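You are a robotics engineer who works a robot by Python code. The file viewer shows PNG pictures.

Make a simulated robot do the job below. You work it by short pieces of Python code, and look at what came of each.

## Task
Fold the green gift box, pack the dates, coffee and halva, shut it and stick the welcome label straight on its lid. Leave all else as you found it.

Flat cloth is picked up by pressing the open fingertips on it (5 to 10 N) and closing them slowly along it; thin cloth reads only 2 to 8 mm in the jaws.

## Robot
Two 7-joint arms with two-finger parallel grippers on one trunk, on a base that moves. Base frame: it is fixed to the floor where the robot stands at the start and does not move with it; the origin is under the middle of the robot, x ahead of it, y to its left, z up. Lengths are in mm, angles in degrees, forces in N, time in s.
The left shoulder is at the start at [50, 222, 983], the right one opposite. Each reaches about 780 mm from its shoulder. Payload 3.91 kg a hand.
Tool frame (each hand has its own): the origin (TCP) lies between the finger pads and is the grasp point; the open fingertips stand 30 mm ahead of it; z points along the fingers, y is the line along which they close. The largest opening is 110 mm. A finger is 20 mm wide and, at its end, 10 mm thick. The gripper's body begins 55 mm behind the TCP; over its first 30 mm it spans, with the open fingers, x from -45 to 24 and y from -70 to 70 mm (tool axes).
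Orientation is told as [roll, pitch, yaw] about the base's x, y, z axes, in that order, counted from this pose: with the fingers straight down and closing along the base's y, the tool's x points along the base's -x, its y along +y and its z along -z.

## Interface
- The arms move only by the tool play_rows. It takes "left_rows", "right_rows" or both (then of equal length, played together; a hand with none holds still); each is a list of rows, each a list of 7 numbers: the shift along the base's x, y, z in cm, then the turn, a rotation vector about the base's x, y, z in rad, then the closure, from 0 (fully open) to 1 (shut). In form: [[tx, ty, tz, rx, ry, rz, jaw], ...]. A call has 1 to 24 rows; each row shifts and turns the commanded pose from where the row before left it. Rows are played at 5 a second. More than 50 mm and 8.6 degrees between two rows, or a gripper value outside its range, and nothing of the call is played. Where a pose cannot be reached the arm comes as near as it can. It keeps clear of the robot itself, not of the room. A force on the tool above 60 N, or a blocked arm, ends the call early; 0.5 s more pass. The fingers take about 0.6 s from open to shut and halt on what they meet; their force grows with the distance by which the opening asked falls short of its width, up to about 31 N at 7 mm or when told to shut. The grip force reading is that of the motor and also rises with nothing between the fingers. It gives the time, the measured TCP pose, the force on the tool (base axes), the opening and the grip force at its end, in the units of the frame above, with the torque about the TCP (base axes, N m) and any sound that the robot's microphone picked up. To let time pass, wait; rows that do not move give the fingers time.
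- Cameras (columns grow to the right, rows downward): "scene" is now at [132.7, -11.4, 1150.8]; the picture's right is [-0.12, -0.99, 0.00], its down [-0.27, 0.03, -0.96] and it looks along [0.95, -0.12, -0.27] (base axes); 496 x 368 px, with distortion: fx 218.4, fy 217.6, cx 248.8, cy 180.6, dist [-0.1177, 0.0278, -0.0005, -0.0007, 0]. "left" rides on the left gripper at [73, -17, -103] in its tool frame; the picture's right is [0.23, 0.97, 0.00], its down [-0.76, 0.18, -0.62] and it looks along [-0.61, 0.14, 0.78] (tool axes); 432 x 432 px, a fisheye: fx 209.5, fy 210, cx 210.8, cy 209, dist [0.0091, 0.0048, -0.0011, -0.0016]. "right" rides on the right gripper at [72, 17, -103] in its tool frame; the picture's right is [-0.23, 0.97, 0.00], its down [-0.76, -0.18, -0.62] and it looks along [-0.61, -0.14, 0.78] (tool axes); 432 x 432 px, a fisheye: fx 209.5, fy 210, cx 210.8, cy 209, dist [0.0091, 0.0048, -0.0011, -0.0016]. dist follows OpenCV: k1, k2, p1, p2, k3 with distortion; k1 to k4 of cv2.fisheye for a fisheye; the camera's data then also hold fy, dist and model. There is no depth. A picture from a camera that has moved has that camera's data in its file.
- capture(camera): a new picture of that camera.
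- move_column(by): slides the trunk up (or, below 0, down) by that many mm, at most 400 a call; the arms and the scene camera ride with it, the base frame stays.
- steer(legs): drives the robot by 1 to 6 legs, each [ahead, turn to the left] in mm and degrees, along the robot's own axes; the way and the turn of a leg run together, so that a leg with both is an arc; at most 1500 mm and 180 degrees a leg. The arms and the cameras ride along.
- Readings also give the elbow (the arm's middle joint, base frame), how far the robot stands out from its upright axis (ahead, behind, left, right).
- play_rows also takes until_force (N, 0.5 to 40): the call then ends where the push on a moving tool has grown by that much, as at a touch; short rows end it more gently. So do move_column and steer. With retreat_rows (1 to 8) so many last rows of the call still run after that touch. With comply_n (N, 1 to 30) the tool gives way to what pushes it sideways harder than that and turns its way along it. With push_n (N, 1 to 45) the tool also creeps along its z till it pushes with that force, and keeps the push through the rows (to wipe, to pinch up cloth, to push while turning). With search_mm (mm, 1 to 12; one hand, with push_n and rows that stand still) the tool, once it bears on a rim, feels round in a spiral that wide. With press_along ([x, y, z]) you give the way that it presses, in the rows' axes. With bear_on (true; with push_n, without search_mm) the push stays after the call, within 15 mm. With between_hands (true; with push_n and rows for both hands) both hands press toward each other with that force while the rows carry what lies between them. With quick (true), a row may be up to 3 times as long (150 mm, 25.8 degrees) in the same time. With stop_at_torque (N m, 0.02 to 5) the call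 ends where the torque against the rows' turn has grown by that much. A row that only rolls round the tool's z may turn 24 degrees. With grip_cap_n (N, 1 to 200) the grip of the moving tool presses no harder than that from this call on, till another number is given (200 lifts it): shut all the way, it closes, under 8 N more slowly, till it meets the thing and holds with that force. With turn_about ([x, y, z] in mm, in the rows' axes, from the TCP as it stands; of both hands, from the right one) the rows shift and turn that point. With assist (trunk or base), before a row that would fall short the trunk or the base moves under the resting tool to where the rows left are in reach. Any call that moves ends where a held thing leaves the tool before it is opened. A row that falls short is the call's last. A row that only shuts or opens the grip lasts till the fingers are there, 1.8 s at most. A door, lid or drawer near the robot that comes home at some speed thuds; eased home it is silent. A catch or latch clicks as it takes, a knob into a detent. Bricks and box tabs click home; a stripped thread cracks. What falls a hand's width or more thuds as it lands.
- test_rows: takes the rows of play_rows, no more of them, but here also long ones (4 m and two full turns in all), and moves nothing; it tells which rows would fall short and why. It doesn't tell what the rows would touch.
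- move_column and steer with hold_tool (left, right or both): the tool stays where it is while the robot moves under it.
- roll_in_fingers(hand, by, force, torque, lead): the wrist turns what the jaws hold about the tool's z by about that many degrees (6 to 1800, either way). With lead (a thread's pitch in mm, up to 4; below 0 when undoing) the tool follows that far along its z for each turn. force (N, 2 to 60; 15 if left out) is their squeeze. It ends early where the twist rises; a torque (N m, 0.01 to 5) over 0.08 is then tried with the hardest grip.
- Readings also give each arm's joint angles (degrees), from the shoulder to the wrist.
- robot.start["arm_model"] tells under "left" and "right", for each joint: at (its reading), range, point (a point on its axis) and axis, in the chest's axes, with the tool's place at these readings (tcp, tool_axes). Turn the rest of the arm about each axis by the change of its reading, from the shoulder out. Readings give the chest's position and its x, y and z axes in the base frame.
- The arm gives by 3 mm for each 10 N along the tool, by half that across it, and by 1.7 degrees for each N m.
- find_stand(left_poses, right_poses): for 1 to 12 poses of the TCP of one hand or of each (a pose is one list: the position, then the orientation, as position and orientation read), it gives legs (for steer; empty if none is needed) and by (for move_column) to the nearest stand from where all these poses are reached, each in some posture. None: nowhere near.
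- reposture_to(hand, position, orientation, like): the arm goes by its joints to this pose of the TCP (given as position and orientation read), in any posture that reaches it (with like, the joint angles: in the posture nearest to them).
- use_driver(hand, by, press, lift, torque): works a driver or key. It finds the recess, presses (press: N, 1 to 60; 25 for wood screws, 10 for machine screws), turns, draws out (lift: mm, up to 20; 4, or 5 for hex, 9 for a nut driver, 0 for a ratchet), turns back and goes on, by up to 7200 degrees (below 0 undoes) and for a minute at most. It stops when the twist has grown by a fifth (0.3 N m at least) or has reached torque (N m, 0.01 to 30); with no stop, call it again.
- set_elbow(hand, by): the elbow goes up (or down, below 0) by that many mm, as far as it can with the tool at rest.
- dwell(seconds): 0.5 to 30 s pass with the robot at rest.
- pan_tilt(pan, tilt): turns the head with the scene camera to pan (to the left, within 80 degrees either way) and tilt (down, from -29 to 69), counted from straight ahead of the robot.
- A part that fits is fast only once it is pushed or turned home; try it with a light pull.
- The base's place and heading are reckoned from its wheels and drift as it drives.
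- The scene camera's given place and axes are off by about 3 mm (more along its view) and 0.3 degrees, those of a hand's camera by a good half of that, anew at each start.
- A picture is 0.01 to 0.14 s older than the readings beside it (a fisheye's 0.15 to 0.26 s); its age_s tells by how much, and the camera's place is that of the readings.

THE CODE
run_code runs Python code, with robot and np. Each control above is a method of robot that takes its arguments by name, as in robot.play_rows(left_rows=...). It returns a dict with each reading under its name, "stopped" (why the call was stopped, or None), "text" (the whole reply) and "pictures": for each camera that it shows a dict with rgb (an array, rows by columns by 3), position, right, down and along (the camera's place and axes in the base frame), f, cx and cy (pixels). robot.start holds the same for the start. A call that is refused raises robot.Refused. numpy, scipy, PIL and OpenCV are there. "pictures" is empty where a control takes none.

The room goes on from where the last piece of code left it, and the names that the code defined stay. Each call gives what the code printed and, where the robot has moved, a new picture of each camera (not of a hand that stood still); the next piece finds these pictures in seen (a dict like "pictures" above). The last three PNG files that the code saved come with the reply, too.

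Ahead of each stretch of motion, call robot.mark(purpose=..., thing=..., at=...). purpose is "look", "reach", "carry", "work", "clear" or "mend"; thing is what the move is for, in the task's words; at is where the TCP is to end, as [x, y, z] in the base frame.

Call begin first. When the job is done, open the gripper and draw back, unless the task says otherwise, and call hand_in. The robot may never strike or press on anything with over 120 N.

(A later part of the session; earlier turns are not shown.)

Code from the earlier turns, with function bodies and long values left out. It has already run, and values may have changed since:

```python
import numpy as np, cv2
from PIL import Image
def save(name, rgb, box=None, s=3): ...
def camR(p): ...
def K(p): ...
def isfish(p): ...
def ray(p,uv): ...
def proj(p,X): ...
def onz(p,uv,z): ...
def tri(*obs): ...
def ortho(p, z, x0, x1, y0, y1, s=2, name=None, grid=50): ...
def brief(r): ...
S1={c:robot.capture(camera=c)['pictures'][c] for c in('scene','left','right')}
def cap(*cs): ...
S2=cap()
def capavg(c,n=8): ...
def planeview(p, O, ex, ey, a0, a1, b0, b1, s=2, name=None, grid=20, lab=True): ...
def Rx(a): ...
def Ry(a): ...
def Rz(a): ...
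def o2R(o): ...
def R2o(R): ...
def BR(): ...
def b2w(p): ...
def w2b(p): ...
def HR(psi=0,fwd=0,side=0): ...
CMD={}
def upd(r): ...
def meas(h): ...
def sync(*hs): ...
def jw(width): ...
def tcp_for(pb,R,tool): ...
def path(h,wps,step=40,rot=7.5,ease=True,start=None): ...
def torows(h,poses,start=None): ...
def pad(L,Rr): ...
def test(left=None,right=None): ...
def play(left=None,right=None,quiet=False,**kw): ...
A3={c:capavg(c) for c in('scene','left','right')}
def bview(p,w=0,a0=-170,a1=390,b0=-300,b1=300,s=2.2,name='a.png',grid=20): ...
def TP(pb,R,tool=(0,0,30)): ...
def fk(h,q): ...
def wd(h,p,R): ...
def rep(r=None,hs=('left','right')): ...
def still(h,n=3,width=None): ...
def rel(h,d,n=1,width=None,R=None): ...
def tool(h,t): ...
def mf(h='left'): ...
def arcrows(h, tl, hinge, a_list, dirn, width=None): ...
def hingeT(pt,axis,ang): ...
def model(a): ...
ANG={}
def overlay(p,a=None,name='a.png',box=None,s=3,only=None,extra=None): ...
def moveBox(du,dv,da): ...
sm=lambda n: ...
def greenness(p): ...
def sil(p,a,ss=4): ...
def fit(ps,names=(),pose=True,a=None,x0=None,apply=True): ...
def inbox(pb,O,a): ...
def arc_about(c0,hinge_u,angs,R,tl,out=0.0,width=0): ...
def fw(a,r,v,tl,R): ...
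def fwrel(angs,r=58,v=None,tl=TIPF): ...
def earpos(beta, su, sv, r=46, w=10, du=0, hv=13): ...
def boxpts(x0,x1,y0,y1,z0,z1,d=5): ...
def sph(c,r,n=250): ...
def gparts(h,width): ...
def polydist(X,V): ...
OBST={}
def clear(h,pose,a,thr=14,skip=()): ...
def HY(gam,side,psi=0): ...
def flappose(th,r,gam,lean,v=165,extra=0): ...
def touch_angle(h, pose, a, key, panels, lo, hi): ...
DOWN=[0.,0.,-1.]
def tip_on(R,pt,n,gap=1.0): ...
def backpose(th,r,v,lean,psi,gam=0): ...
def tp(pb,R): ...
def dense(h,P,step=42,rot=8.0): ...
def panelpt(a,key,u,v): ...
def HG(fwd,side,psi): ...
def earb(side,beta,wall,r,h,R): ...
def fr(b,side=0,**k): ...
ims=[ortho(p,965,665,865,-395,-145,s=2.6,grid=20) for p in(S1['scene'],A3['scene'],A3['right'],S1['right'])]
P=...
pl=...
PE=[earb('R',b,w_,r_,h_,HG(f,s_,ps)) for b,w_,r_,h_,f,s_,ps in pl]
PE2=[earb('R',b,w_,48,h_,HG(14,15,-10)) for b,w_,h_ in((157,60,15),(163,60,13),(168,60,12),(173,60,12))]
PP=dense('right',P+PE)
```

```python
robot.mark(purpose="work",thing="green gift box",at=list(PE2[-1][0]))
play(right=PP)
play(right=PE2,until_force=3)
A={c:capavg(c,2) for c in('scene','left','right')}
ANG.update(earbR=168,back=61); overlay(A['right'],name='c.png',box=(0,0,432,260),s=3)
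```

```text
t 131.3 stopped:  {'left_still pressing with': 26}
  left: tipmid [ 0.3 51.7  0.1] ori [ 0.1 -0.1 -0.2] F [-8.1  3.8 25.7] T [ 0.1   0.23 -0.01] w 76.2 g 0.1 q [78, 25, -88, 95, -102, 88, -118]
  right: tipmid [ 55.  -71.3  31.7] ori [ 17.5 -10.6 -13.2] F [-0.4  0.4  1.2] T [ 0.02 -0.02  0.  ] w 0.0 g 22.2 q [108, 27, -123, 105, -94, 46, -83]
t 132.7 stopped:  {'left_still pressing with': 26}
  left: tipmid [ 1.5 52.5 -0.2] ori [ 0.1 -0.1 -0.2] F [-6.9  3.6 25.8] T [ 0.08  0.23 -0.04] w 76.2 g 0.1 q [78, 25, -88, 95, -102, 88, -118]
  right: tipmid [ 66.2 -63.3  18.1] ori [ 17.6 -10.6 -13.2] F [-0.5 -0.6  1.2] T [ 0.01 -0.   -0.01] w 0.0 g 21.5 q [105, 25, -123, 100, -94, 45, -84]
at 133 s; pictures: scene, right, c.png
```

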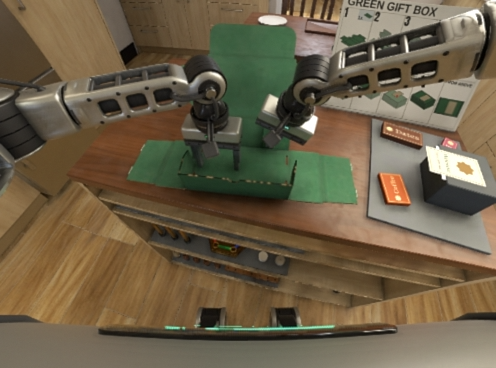

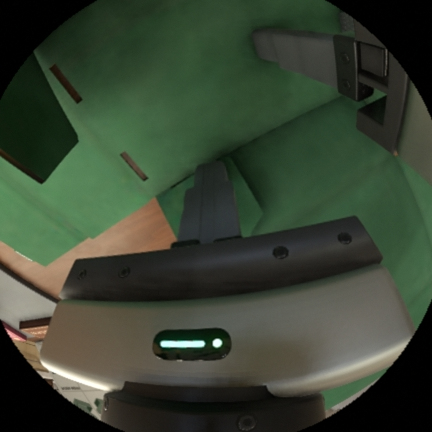

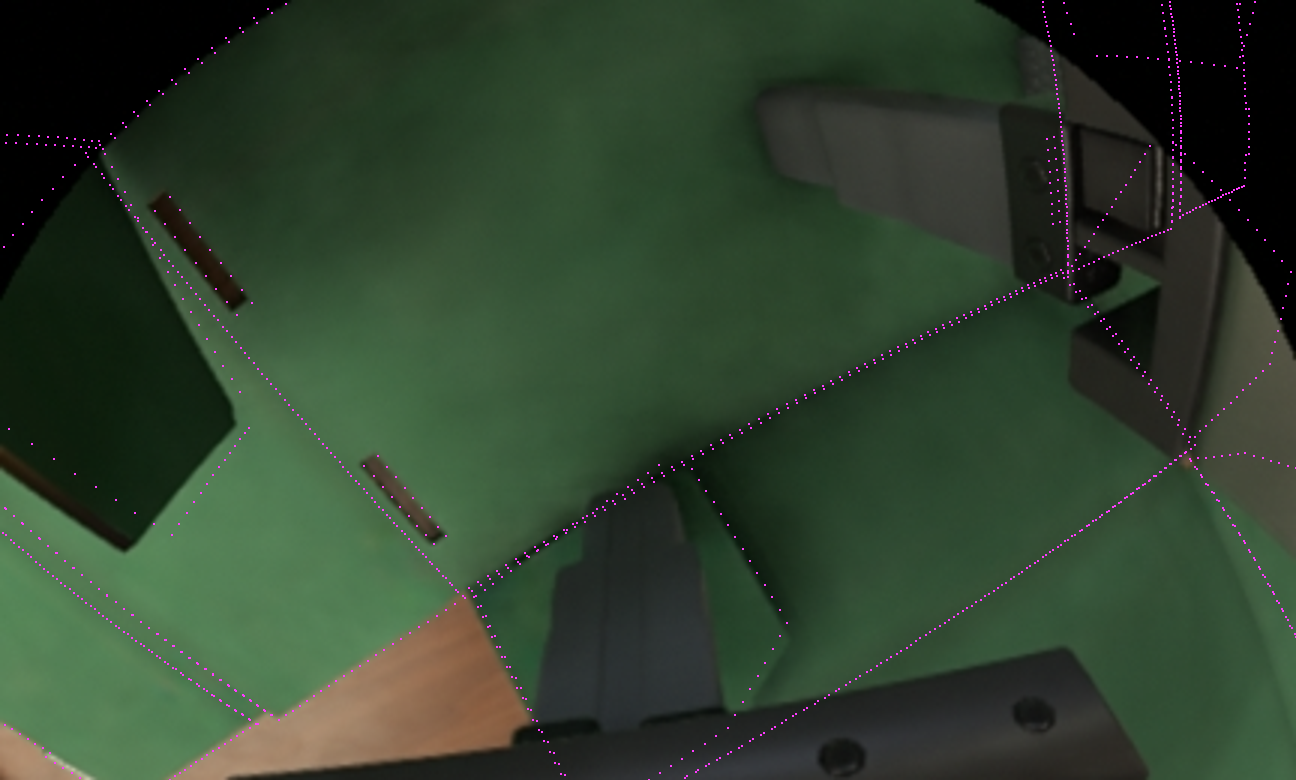

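```python
P=[earb('R',b,w_,r_,h_,HG(f,s_,ps)) for b,w_,r_,h_,f,s_,ps in((152,60,48,16,13,15,-10),(132,61,48,18,12,16,-9),(110,62,48,19,10,18,-8),(88,63,48,20,8,20,-7),(68,64,52,20,6,22,-6))]
P+=[tp([28,-180,30],HG(4,23,-4)),tp([12,-225,26],HG(2,24,-2)),tp([2,-262,20],HG(0,24,0)),tp([0,-280,12],HG(0,24,0))]
P=dense('right',P)
print([clear('right',q,{**ANG,'earbR':84},thr=25,skip=('base','sideR','inR','brR','earbR','back')) for q in P[-4:]])
t=test(right=P)
if 'short' not in t['text']:
    robot.mark(purpose="reach",thing="green gift box",at=list(P[-1][0]))
    play(right=P); sync('right')
    A={c:capavg(c,3) for c in('scene','left','right')}
    ANG.update(earbR=84,back=63,earfR=80,front=82); fit([A['scene'],A['right']],['back','lid'])
    overlay(A['scene'],box=(120,0,380,230),s=5); overlay(A['right'],name='c.png',box=(0,0,432,260),s=3)
```

```text
['', '', '', 'f+/table 14, f-/table 10, body/label 16']
every row is in reach
t 135.5 stopped:  {'left_still pressing with': 26}
  left: tipmid [ 1.5 52.5 -0.2] ori [ 0.1 -0.1 -0.3] F [-6.5  3.5 26.1] T [ 0.07  0.22 -0.03] w 76.2 g 0.1 q [78, 25, -88, 95, -102, 88, -118]
  right: tipmid [   2.1 -280.6   12.4] ori [24.   0.2  0.1] F [-0.2 -0.9  0.3] T [ 0.01 -0.01  0.02] w 0.0 g 21.6 q [102, 71, -120, 109, -72, 56, -146]
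fit [-1.11 -0.33  0.05] {'back': np.float64(52.6), 'lid': np.float64(4.6)} BOX [690.9 195.5 883. ] 6.55
at 136 s; pictures: scene, right, a.png, c.png
```

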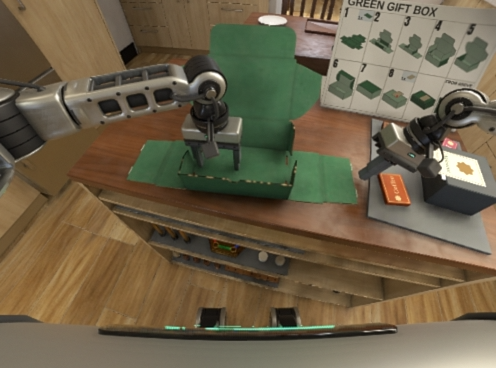

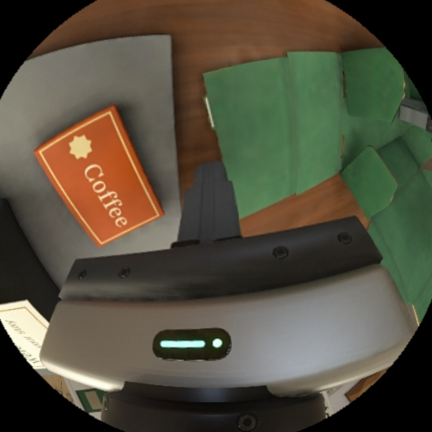

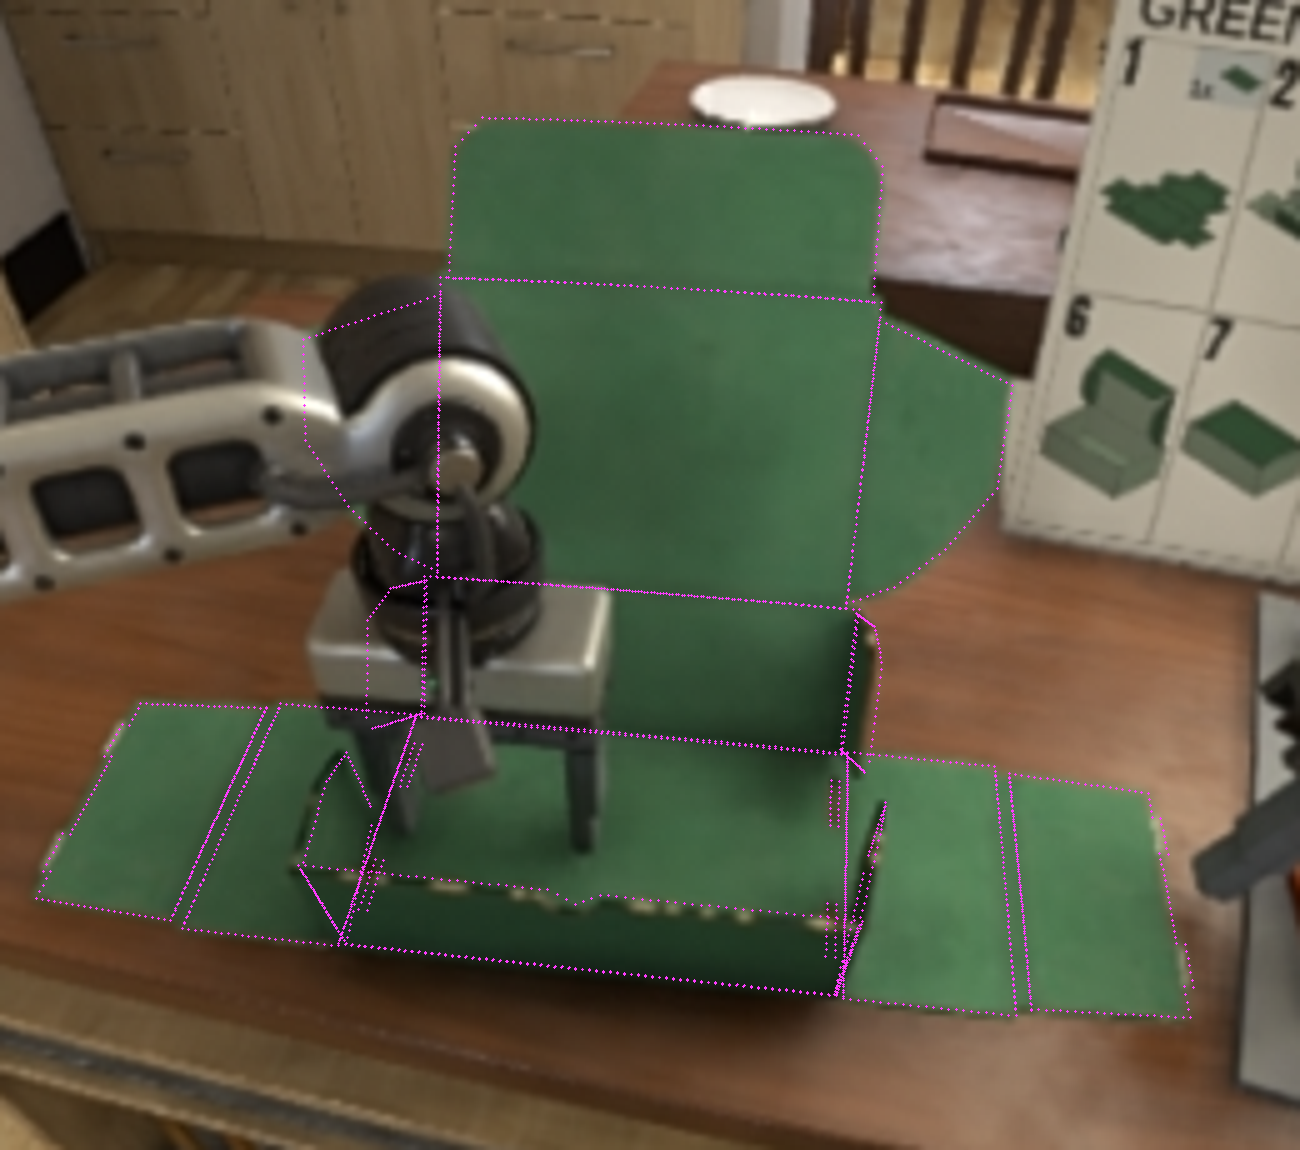

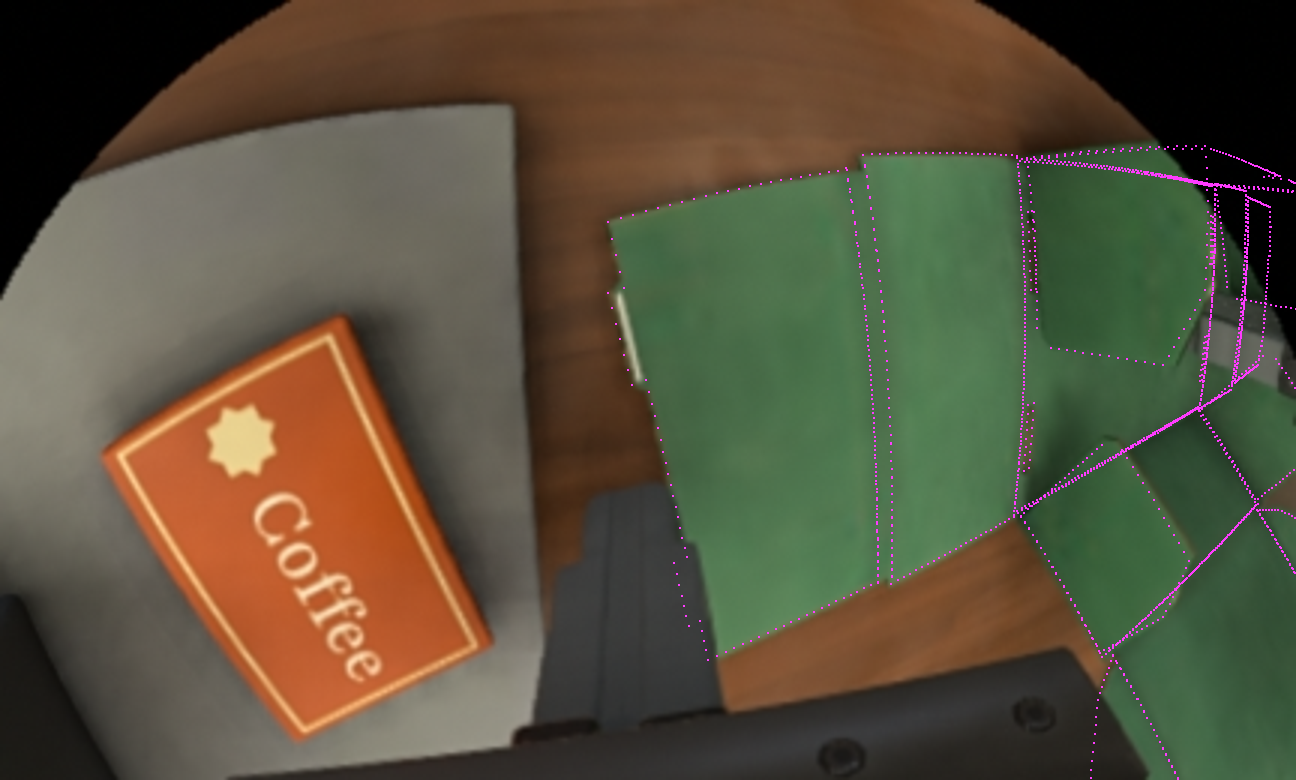

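```python
ANG.update(earbR=80,earbL=84)
def rotcrease(pose,ang):
    # turn a pose about the back crease; ang>0 brings the wall toward upright
    p,R,j=pose; M=BR()@Ry(-ang)@BR().T; c=b2w([71.5,0,-1]); return (c+M@(p-c),M@R,j)
Rf=HR(0,fwd=10); fin=(TP([28,108.5,1.9],Rf),Rf,1.0)
st=rotcrease(fin,ANG['back']-85)
print(w2b(st[0]+30*st[1][:,2]))
sync('left'); CMD['left']=(CMD['left'][0]+np.array([0,0,-11.])+BR()@np.array([1.5,0,0]),CMD['left'][1])
Ra=HR(0,fwd=-4); Rb=HR(0,fwd=-14)
P=path('left',[(TP([1,54,24],Ra),Ra,70,2),(TP([2,68,36],Rb),Rb,44,2),(TP([3,110,36],Rb),Rb,40,3)])
P2=path('left',[(st[0]+BR()@np.array([0,2.5,0]),st[1],36,3)],start=P[-1][:2]); P2=[(p,R,jw(38)) for p,R,j in P2]
for q in P+P2: print(np.round(w2b(q[0]+30*q[1][:,2])),round(wd('left',q[0],q[1])),clear('left',q,ANG))
print(clear('left',fin,{**ANG,'back':85,'earbL':90},thr=20))
test(P+P2)
```

```text
[ 36.34655978 108.5         24.78557039]
[ 3. 53.  6.] 432 f+/table 8, f+/base 6, f+/earfL 7, f+/earbL 14, f+/sideL 13, f-/table 8, f-/base 6
[ 1. 54. 24.] 436 f+/earfL 9
[ 1. 61. 30.] 453 f+/earfL 11
[ 2. 68. 36.] 470 f+/earfL 11
[ 2. 82. 36.] 468 f+/earfL 1, f+/earbL 7
[ 3. 96. 36.] 466 f+/earfL 6, f+/earbL 7
[  3. 110.  36.] 465 
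[ 14. 110.  32.] 487 
[ 25. 111.  28.] 509 
[ 36. 111.  25.] 531 body/flapL 13
f+/table 2, f+/base 0, f+/earfL 19, f+/earbL 1, f+/sideL 0, f-/table 2, f-/base 0, f-/earfL 19, f-/earbL 1, f-/sideL 3, body/earfL 20, body/flapL 13
every row is in reach
at 136 s; pictures: scene
```

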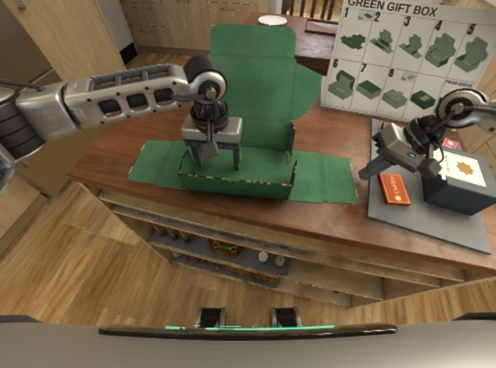

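```python
P=path('left',[(TP([2,54,26],Ra),Ra,70,2),(TP([6,68,42],Rb),Rb,44,2),(TP([7,110,42],Rb),Rb,40,3)])
print([clear('left',q,ANG) for q in P[3:]])
robot.mark(purpose="reach",thing="green gift box",at=list(st[0]))
play(P); sync('left')
A={c:capavg(c,3) for c in('scene','left','right')}
fit([A['scene'],A['right']],['back','lid'])
overlay(A['scene'],box=(120,0,380,230),s=5); overlay(A['left'],name='c.png',box=(0,0,432,260),s=3)
```

```text
['f+/earfL 12', 'f+/earfL 6, f+/earbL 5', 'f+/earfL 8, f+/earbL 5', '']
t 138.0 stopped:  
  left: tipmid [  5.3 110.1  40.9] ori [-0.3 14.2  0.2] F [ 0.7 -0.3  0.6] T [ 0.01 -0.01  0.  ] w 40.0 g 0.1 q [81, 28, -84, 83, -87, 100, -131]
  right: tipmid [   4.3 -279.6   11.3] ori [24.   0.3  0.1] F [ 0.1  0.2 -0.2] T [-0.01 -0.02  0.  ] w 0.0 g 21.8 q [102, 71, -120, 109, -72, 56, -145]
fit [-0.61 -0.18 -0.04] {'back': np.float64(53.0), 'lid': np.float64(4.2)} BOX [690.3 195.2 883. ] 6.51
at 138 s; pictures: scene, left, a.png, c.png
```

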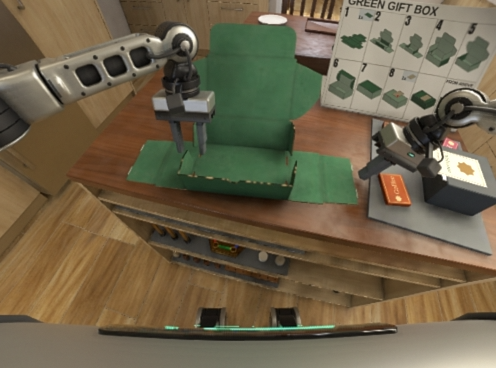

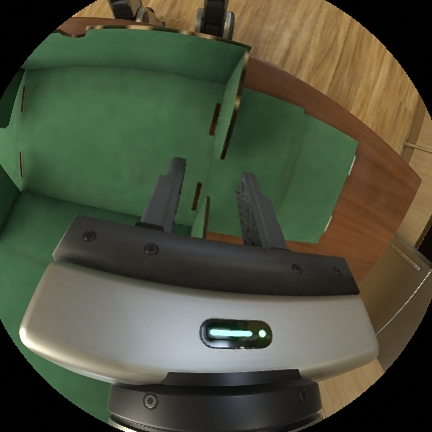

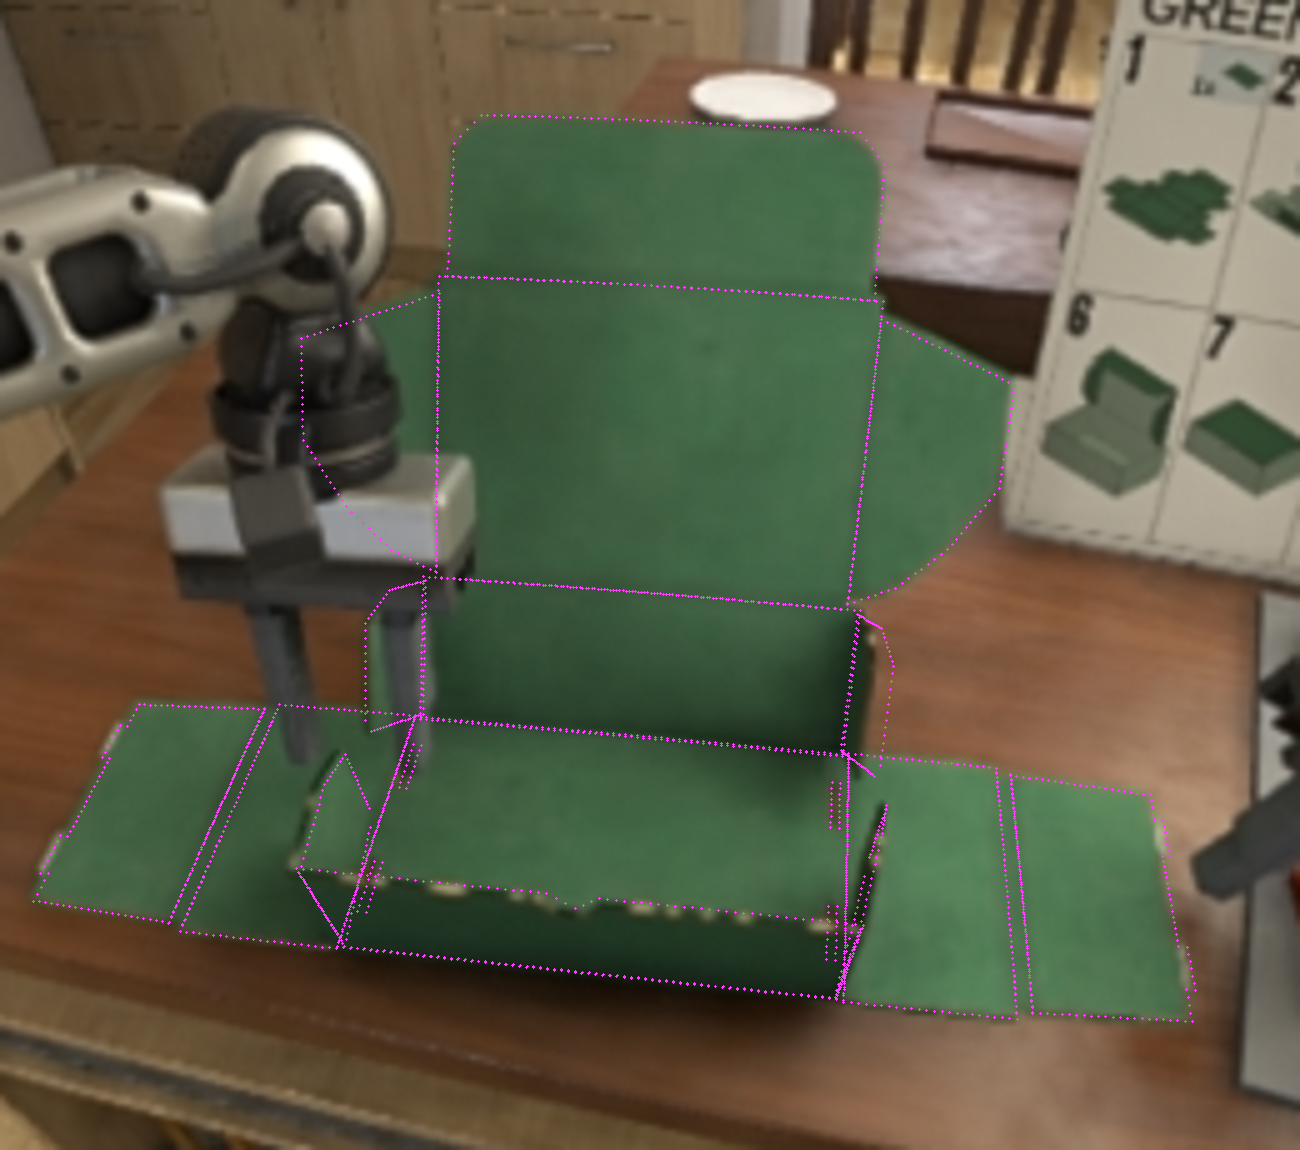

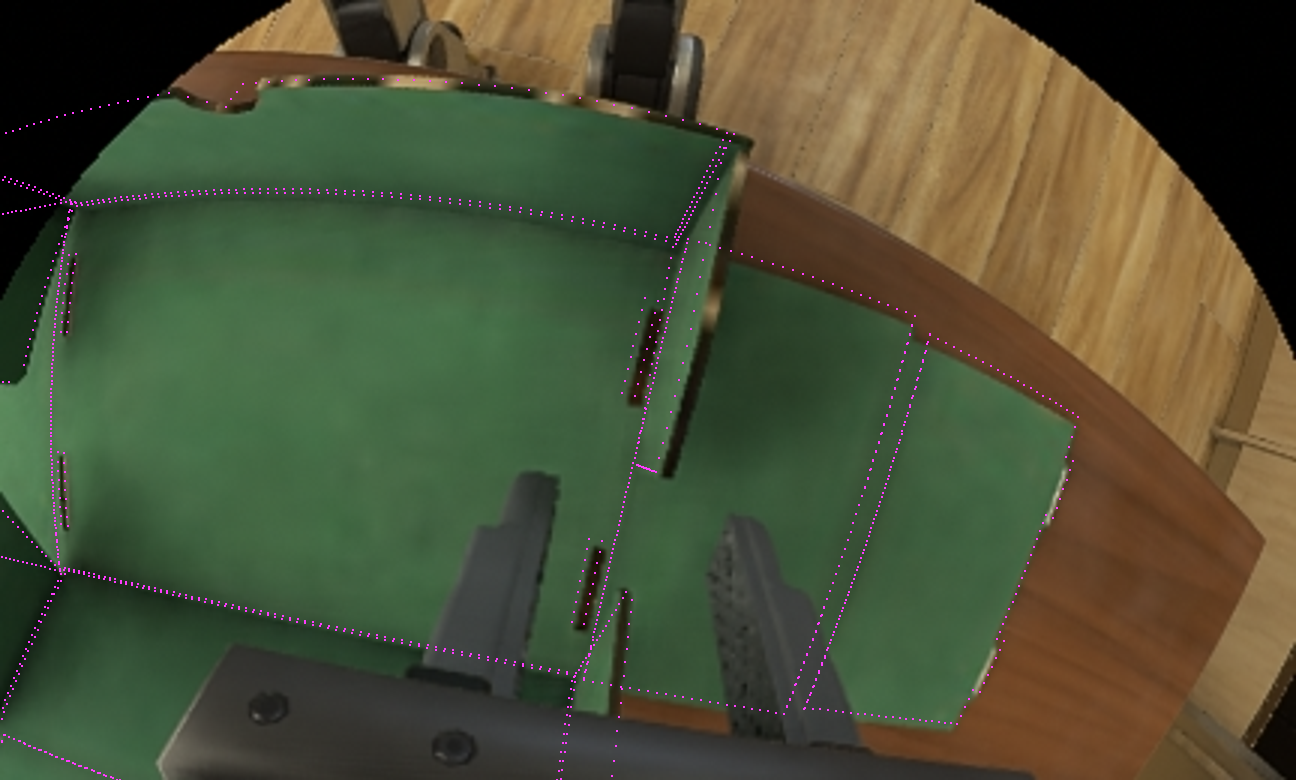

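```python
Rf=HR(0,fwd=10); fin=(TP([28,109,2.5],Rf),Rf,1.0)
st=rotcrease(fin,53-85)
P=path('left',[(st[0],st[1],30,3)])
play(P,quiet=True)
robot.mark(purpose="work",thing="green gift box",at=list(fin[0]))
play([(st[0],st[1],1.0)]*3)
P=[rotcrease(fin,(53-85)*(1-x)) for x in sm(7)]
play(P)
A={c:capavg(c,3) for c in('scene','left','right')}
ANG.update(back=85,earbL=90); fit([A['scene'],A['right']],['back','lid'])
overlay(A['scene'],box=(120,0,380,230),s=5); overlay(A['right'],name='c.png',box=(0,0,432,260),s=3)
```

```text
t 140.2 stopped:  {'left_mean force': [-0.01, -0.01, 0.01], 'right_mean force': [-0.3, -0.21, -0.03]}
  left: tipmid [ 35.6 108.1  23.8] ori [ 0.3 21.9 -0. ] F [ 0.  -0.6 -0.8] T [-0.06 -0.03  0.05] w 2.6 g 31.2 q [81, 17, -86, 60, -86, 104, -143]
  right: tipmid [   5.1 -279.4   11.1] ori [24.   0.3  0.1] F [-0.3 -0.7  0.2] T [-0.03  0.   -0.01] w 0.0 g 21.8 q [102, 71, -120, 109, -72, 56, -145]
t 142.0 stopped:  
  left: tipmid [ 27.4 108.2   2.8] ori [ 0.  -9.8 -0.1] F [0.8 0.2 1.2] T [0.02 0.13 0.09] w 2.3 g 31.0 q [78, 36, -88, 102, -110, 82, -120]
  right: tipmid [   4.9 -279.5   11.2] ori [24.   0.3  0.1] F [-0.3  0.5 -0.1] T [ 0.02 -0.    0.01] w 0.0 g 21.8 q [102, 71, -120, 109, -72, 56, -145]
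fit [-0.58  0.28 -0.16] {'back': np.float64(84.9), 'lid': np.float64(3.0)} BOX [689.7 195.4 883. ] 6.35
at 142 s; pictures: scene, left, a.png, c.png
```

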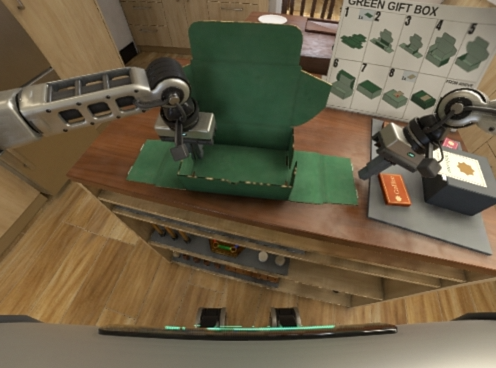

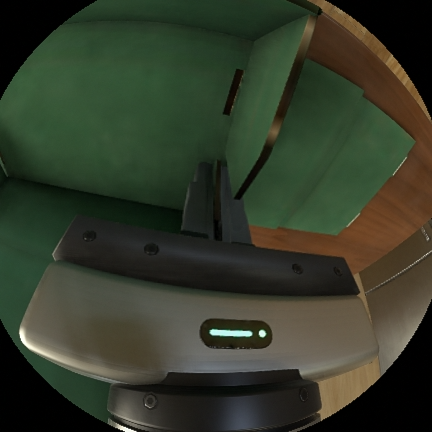

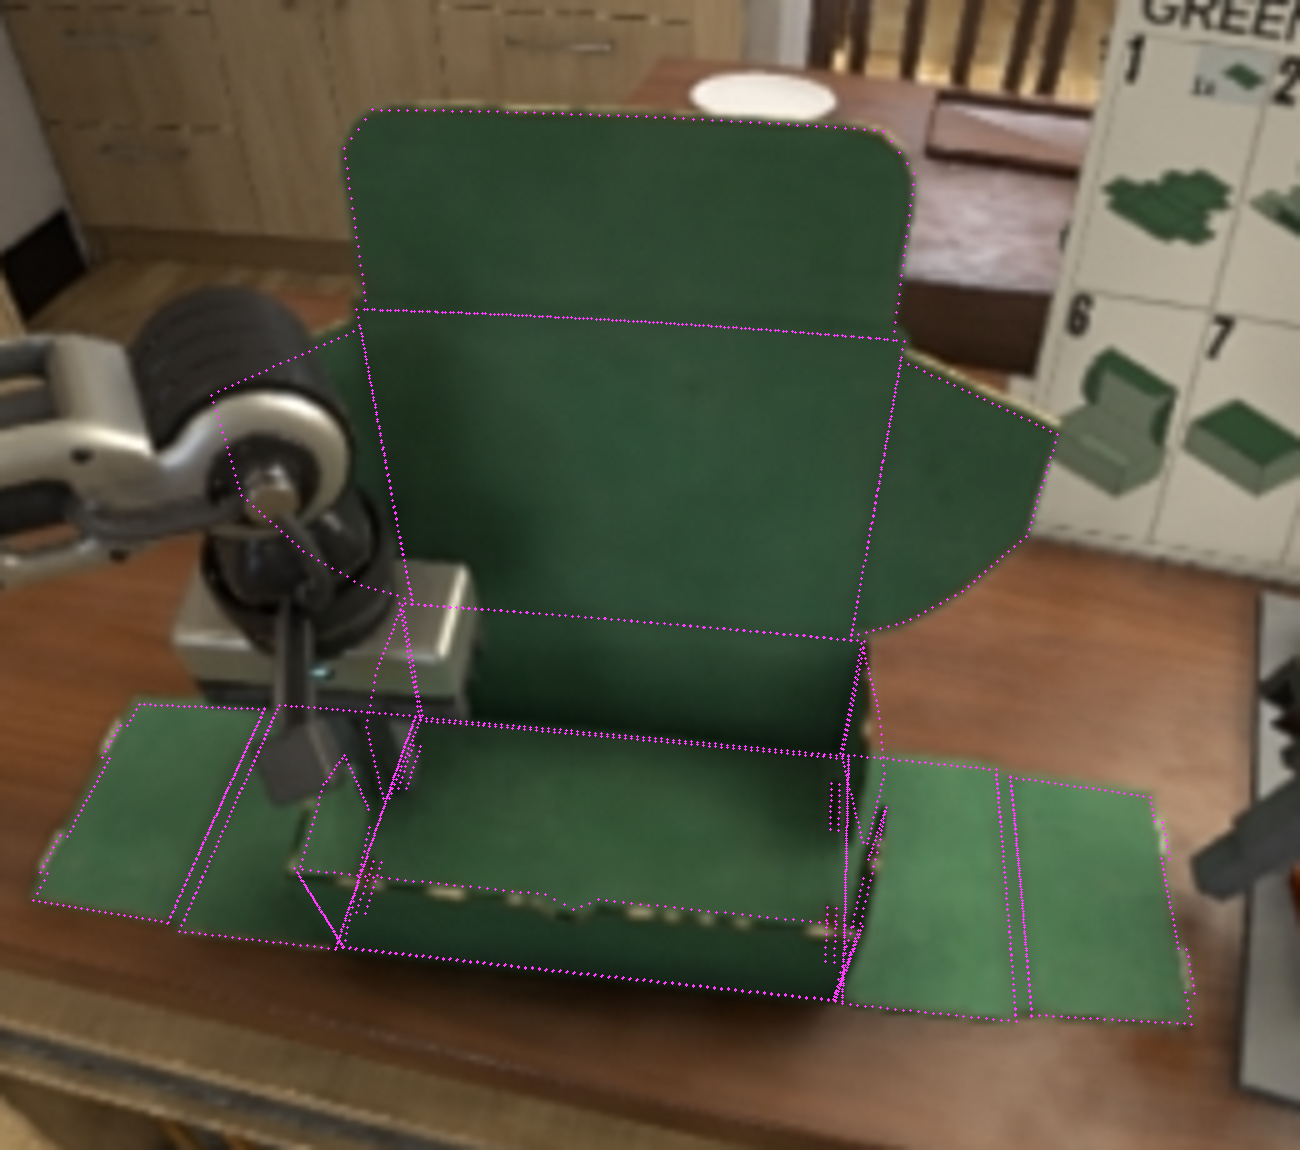

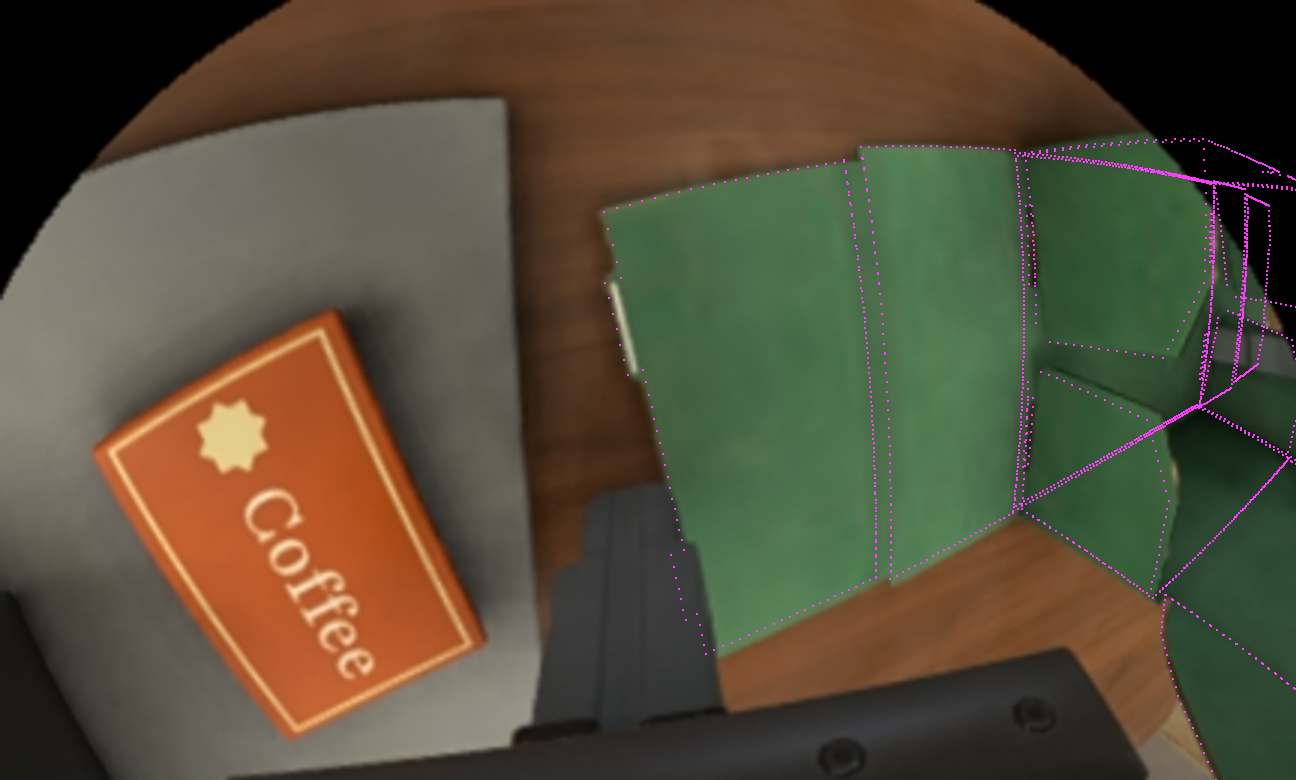

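```python
hold0=(CMD['left'][0].copy(),CMD['left'][1].copy(),1.0)
def rollpose(pose,ang,s=1,up=0):
    p,R,j=pose; M=BR()@Rx(-s*ang)@BR().T; c=b2w([0,s*111.5,-2.3]); return (c+M@(p-c)+np.array([0,0,up]),M@R,j)
P=[rollpose(hold0,7*x,up=0.8*x) for x in sm(4)]
robot.mark(purpose="work",thing="green gift box",at=list(P[-1][0]))
play(P)
A={c:capavg(c,3) for c in('scene','right')}
_model0=model
def model(a):
    M,T=_model0(a)
    if a.get('roll',0):
        s=a.get('rollside',1); H=hingeT([0,s*111.5,-2.3],[-s,0,0],a['roll'])
        M={k:v@H[:3,:3].T+H[:3,3] for k,v in M.items()}; T={k:H@v for k,v in T.items()}
    return M,T
ANG.update(roll=6.5,sideL=6,earbR=84); fit([A['scene'],A['right']],['roll','sideR'],pose=False)
print(panelpt(ANG,'inR',0,-263.5))
overlay(A['right'],name='c.png',box=(0,0,432,260),s=3)
```

```text
t 143.2 stopped:  
  left: tipmid [ 27.6 109.2   3.4] ori [-6.5 -9.6  1.3] F [ 0.1 -0.1  0.9] T [0.14 0.17 0.03] w 2.3 g 31.0 q [76, 40, -86, 102, -106, 77, -124]
  right: tipmid [   6.3 -279.8   11.1] ori [24.   0.3  0.3] F [ 1.4 -0.4 -0.1] T [-0.02 -0.04  0.01] w 0.0 g 21.9 q [102, 71, -120, 109, -72, 56, -145]
fit [] {'roll': np.float64(6.8), 'sideR': np.float64(-1.1)} BOX [689.7 195.4 883. ] 6.35
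(array([   0.        , -261.00658263,   40.65176049]), array([0.        , 0.09953943, 0.99503362]))
at 143 s; pictures: scene, left, c.png
```

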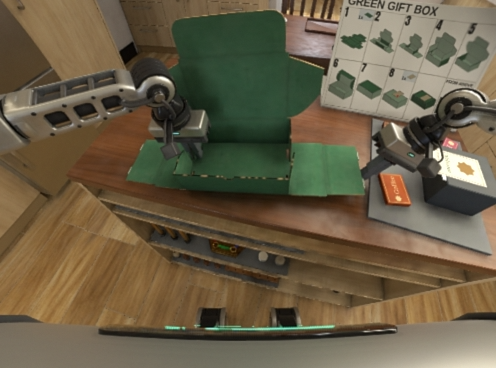

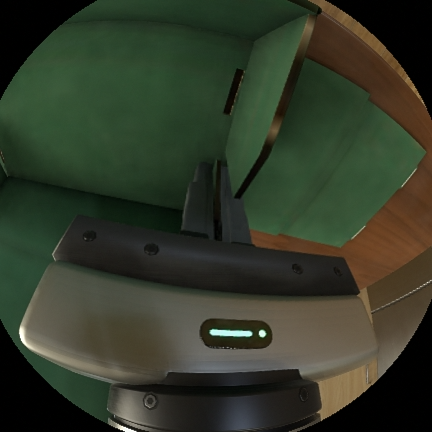

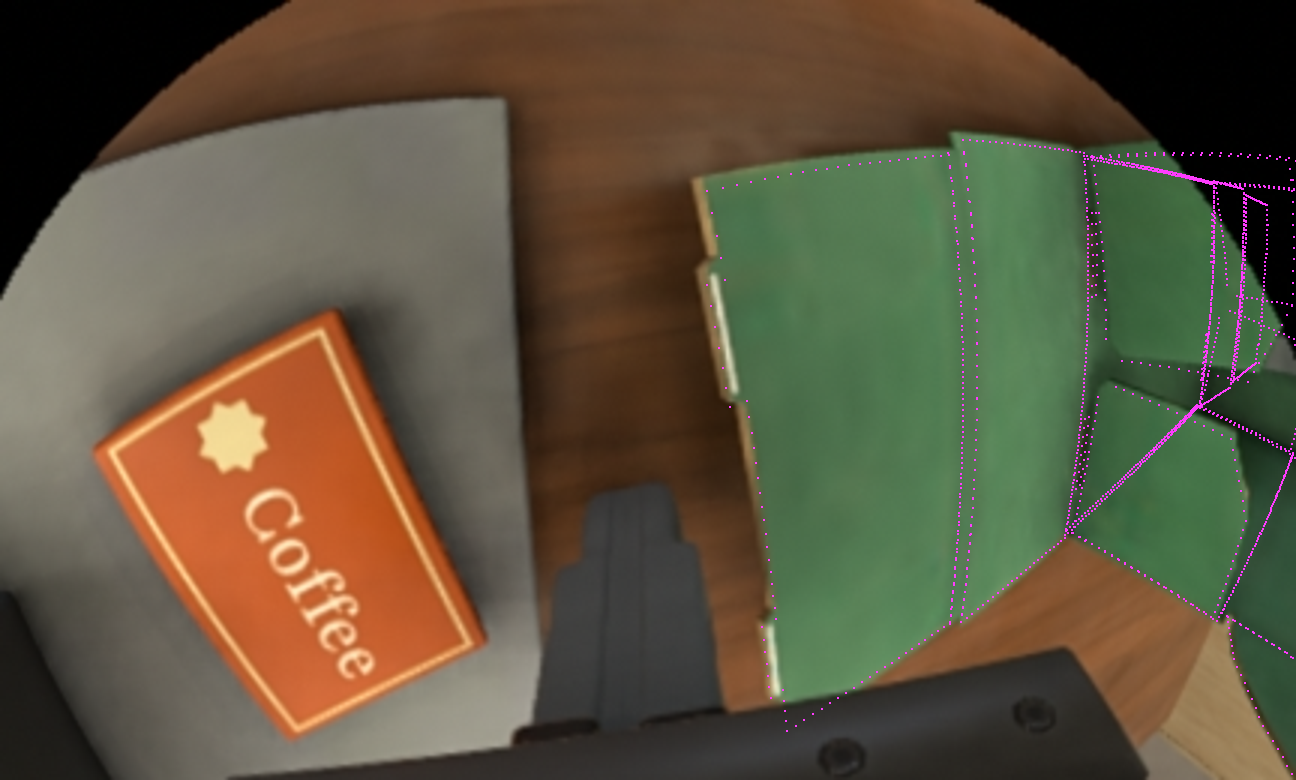

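```python
def sideA(n,al,ga): return {**ANG,'roll':0,'sideL':0 if n=='R' else ANG.get('sideL',0),'side'+n:al,'in'+n:ga}
def edgepose(n,al,ga,lean,u=10,psi=0,fwd=0,back=24,off=0):
    s=1 if n=='L' else -1; R=HR(psi,fwd=fwd,side=-s*lean)
    pt,nn=panelpt(sideA(n,al,ga),'in'+n,u,s*(263.5+off)); pt=pt-nn*1.2
    return (TP(pt,R,(0,-s*10,30-back)),R,1.0)
def facepose(n,al,ga,d,lean,width,u=10,psi=0,fwd=0):
    # inner finger's tip bears on the inner wall, d from the bridge
    s=1 if n=='L' else -1; R=HR(psi,fwd=fwd,side=-s*lean); Rb=BR().T@R
    pt,nn=panelpt(sideA(n,al,ga),'in'+n,u,s*(193+d)); pt=pt-nn*1.2
    c=[np.array([0,-s*(width/2+k),30.]) for k in(0,10)]; k=int(np.argmax([(Rb@x)@nn for x in c]))
    return (TP(pt,R,c[k]),R,jw(width))
S1a=[(11,11),(19,11),(28,9),(37,8),(46,8),(54,8)]
S1b=[(63,8,47),(72,8,48),(81,8,49),(88,10,50)]
S2=[(89,24,51,28,0),(89,38,50,27,26),(89,52,49,24,56),(89,66,48,19,74),(89,80,48,13,74),(89,94,48,8,72),(89,108,48,4,66),(89,122,48,1,55),(89,135,48,0,44),(89,147,48,0,34),(89,156,48,0,27)]
def sidepath(n,**k):
    return [edgepose(n,a,g,28,**k) for a,g in S1a],[facepose(n,a,g,d,28,0,**k) for a,g,d in S1b],[facepose(n,a,g,d,l,w,**k) for a,g,d,l,w in S2]
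Pa,Pb,Pc=sidepath('R')
for x,q in zip(S1a+S1b+S2,Pa+Pb+Pc):
    w=110*(1-q[2]); print(x,np.round(w2b(q[0]+30*q[1][:,2])),'outer pad',np.round(w2b(q[0]+q[1]@np.array([0,-w/2,30]))[1:]),round(wd('right',q[0],q[1])),clear('right',q,sideA('R',x[0],x[1]),thr=12))
test(right=Pa+Pb+Pc)
```

```text
(11, 11) [  10. -255.   15.] outer pad [-255.   15.] 373 f+/inR 2, f-/inR 11
(19, 11) [  10. -248.   34.] outer pad [-248.   34.] 368 f+/inR 2, f-/inR 12
(28, 9) [  10. -238.   53.] outer pad [-238.   53.] 364 f+/inR 2
(37, 8) [  10. -225.   72.] outer pad [-225.   72.] 360 f+/inR 2
(46, 8) [  10. -208.   88.] outer pad [-208.   88.] 357 f+/inR 2
(54, 8) [  10. -191.  101.] outer pad [-191.  101.] 356 f+/inR 2
(63, 8, 47) [  10. -173.  111.] outer pad [-173.  111.] 356 f+/inR 2
(72, 8, 48) [  10. -155.  119.] outer pad [-155.  119.] 358 f+/inR 2, f-/inR 12
(81, 8, 49) [  10. -135.  124.] outer pad [-135.  124.] 360 f+/inR 2, f-/inR 11
(88, 10, 50) [  10. -117.  125.] outer pad [-117.  125.] 363 f+/inR 2, f-/inR 10
(89, 24, 51, 28, 0) [  10. -101.  123.] outer pad [-101.  123.] 366 f+/inR 2, f-/inR 8
(89, 38, 50, 27, 26) [  10. -102.  110.] outer pad [-114.  104.] 366 f+/inR 2
(89, 52, 49, 24, 56) [  10. -107.   96.] outer pad [-133.   85.] 367 f+/inR 2
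(89, 66, 48, 19, 74) [  10. -111.   85.] outer pad [-146.   73.] 371 f+/inR 2
(89, 80, 48, 13, 74) [ 10. -98.  81.] outer pad [-134.   73.] 382 f+/inR 2
(89, 94, 48, 8, 72) [ 10. -95.  72.] outer pad [-131.   67.] 390 f+/inR 2
(89, 108, 48, 4, 66) [ 10. -94.  63.] outer pad [-127.   60.] 398 f+/inR 2
(89, 122, 48, 1, 55) [ 10. -92.  53.] outer pad [-120.   52.] 404 f+/inR 2, f-/earfR 11, f-/earbR 5, f-/sideR 9, f-/brR 8
(89, 135, 48, 0, 44) [ 10. -93.  44.] outer pad [-115.   44.] 406 f+/inR 2, f-/earfR 10, f-/earbR 0, f-/sideR 3, f-/brR 3, f-/inR 8
(89, 147, 48, 0, 34) [ 10. -95.  36.] outer pad [-112.   36.] 405 f+/inR 2, f-/earfR 9, f-/earbR 0, f-/sideR 1, f-/brR 2, f-/inR 5
(89, 156, 48, 0, 27) [ 10. -98.  32.] outer pad [-112.   32.] 405 f+/inR 2, f-/earfR 8, f-/earbR 0, f-/sideR 0, f-/brR 1, f-/inR 5
every row is in reach
at 143 s; pictures: scene
```

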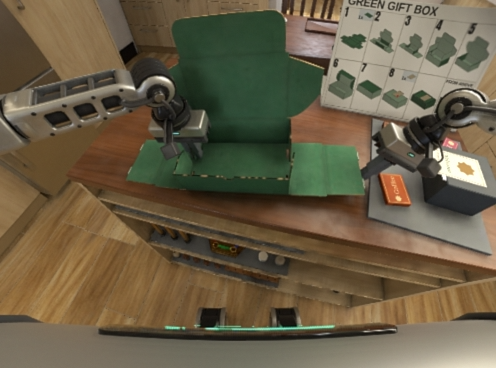

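```python
sync('right')
R_=HR(0,side=28)
pt,nn=panelpt(ANG,'inR',8,-263.5)
q1=(TP(pt-nn*1.2+[0,-1,0],R_,(0,10,8)),R_,1.0)
P=path('right',[(q1[0]+BR()@np.array([0,-6,-5]),R_,0,2),(q1[0],R_,0,2)])
print([clear('right',q,ANG,thr=20) for q in P])
robot.mark(purpose="reach",thing="green gift box",at=list(q1[0]))
play(right=P)
robot.mark(purpose="work",thing="green gift box",at=list(edgepose('R',14,11,28,back=22)[0]))
PL=[rollpose(hold0,7*(1-x),up=0.8*(1-x)) for x in sm(4)]
q2=edgepose('R',13,11,28,back=22,off=-1)
PR=[(q1[0]+(q2[0]-q1[0])*x,R_,1.0) for x in sm(4)]
play(PL,PR)
play(left=still('left',4),push_n=20,bear_on=True,press_along=DOWN)
ANG.update(roll=0,sideL=0,sideR=13,inR=10)
A={c:capavg(c,2) for c in('scene','right')}
fit([A['scene'],A['right']],['sideR','inR'])
overlay(A['right'],name='c.png',box=(0,0,432,260),s=3)
```

```text
['f+/inR 13, f-/table 9, body/label 18', 'f+/inR 8, f-/table 8, f-/inR 18, body/label 19', 'f+/inR 6, f-/table 10, f-/inR 15', 'f+/inR 2, f-/inR 12']
t 144.9 stopped:  
  left: tipmid [ 27.6 108.9   4.6] ori [-6.3 -9.8  1.1] F [0.3 0.1 0.5] T [ 0.19  0.12 -0.03] w 2.3 g 30.9 q [76, 40, -86, 102, -106, 77, -124]
  right: tipmid [   7.7 -260.9   15.4] ori [27.9  0.  -0.2] F [ 0.3 -0.7 -1.3] T [0.01 0.01 0.01] w 0.0 g 22.5 q [100, 71, -119, 110, -69, 53, -146]
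t 146.1 stopped:  
  left: tipmid [ 27.1 109.4   3.2] ori [ 0.2 -9.9  0.5] F [0.4 3.4 0.7] T [-0.12  0.14  0.06] w 2.3 g 31.1 q [78, 36, -88, 102, -110, 82, -120]
  right: tipmid [   8.6 -255.2   21.2] ori [27.8  0.  -0.2] F [-0.7 -3.3  0.6] T [-0.02  0.01  0.03] w 0.0 g 21.6 q [101, 70, -118, 110, -69, 53, -144]
t 147.1 stopped:  {'left_mean force': [-0.59, 3.55, 13.21], 'left_still pressing with': 20, 'right_mean force': [1.03, -2.07, 0.15]}
  left: tipmid [ 26.9 107.8   1.3] ori [ 0.1 -9.4  0.3] F [-1.1  4.3 20.2] T [-0.04  0.75 -0.02] w 2.3 g 31.1 q [77, 36, -88, 101, -109, 82, -121]
  right: tipmid [   7.7 -253.1   21. ] ori [27.9 -0.1 -0.2] F [ 0.4 -2.8 -0.2] T [-0.02  0.01 -0.03] w 0.0 g 22.1 q [101, 70, -118, 110, -69, 53, -144]
fit [-1.83  0.41 -0.24] {'sideR': np.float64(12.2), 'inR': np.float64(14.6)} BOX [687.8 195.6 883. ] 6.11
at 147 s; pictures: scene, right, left, c.png
```

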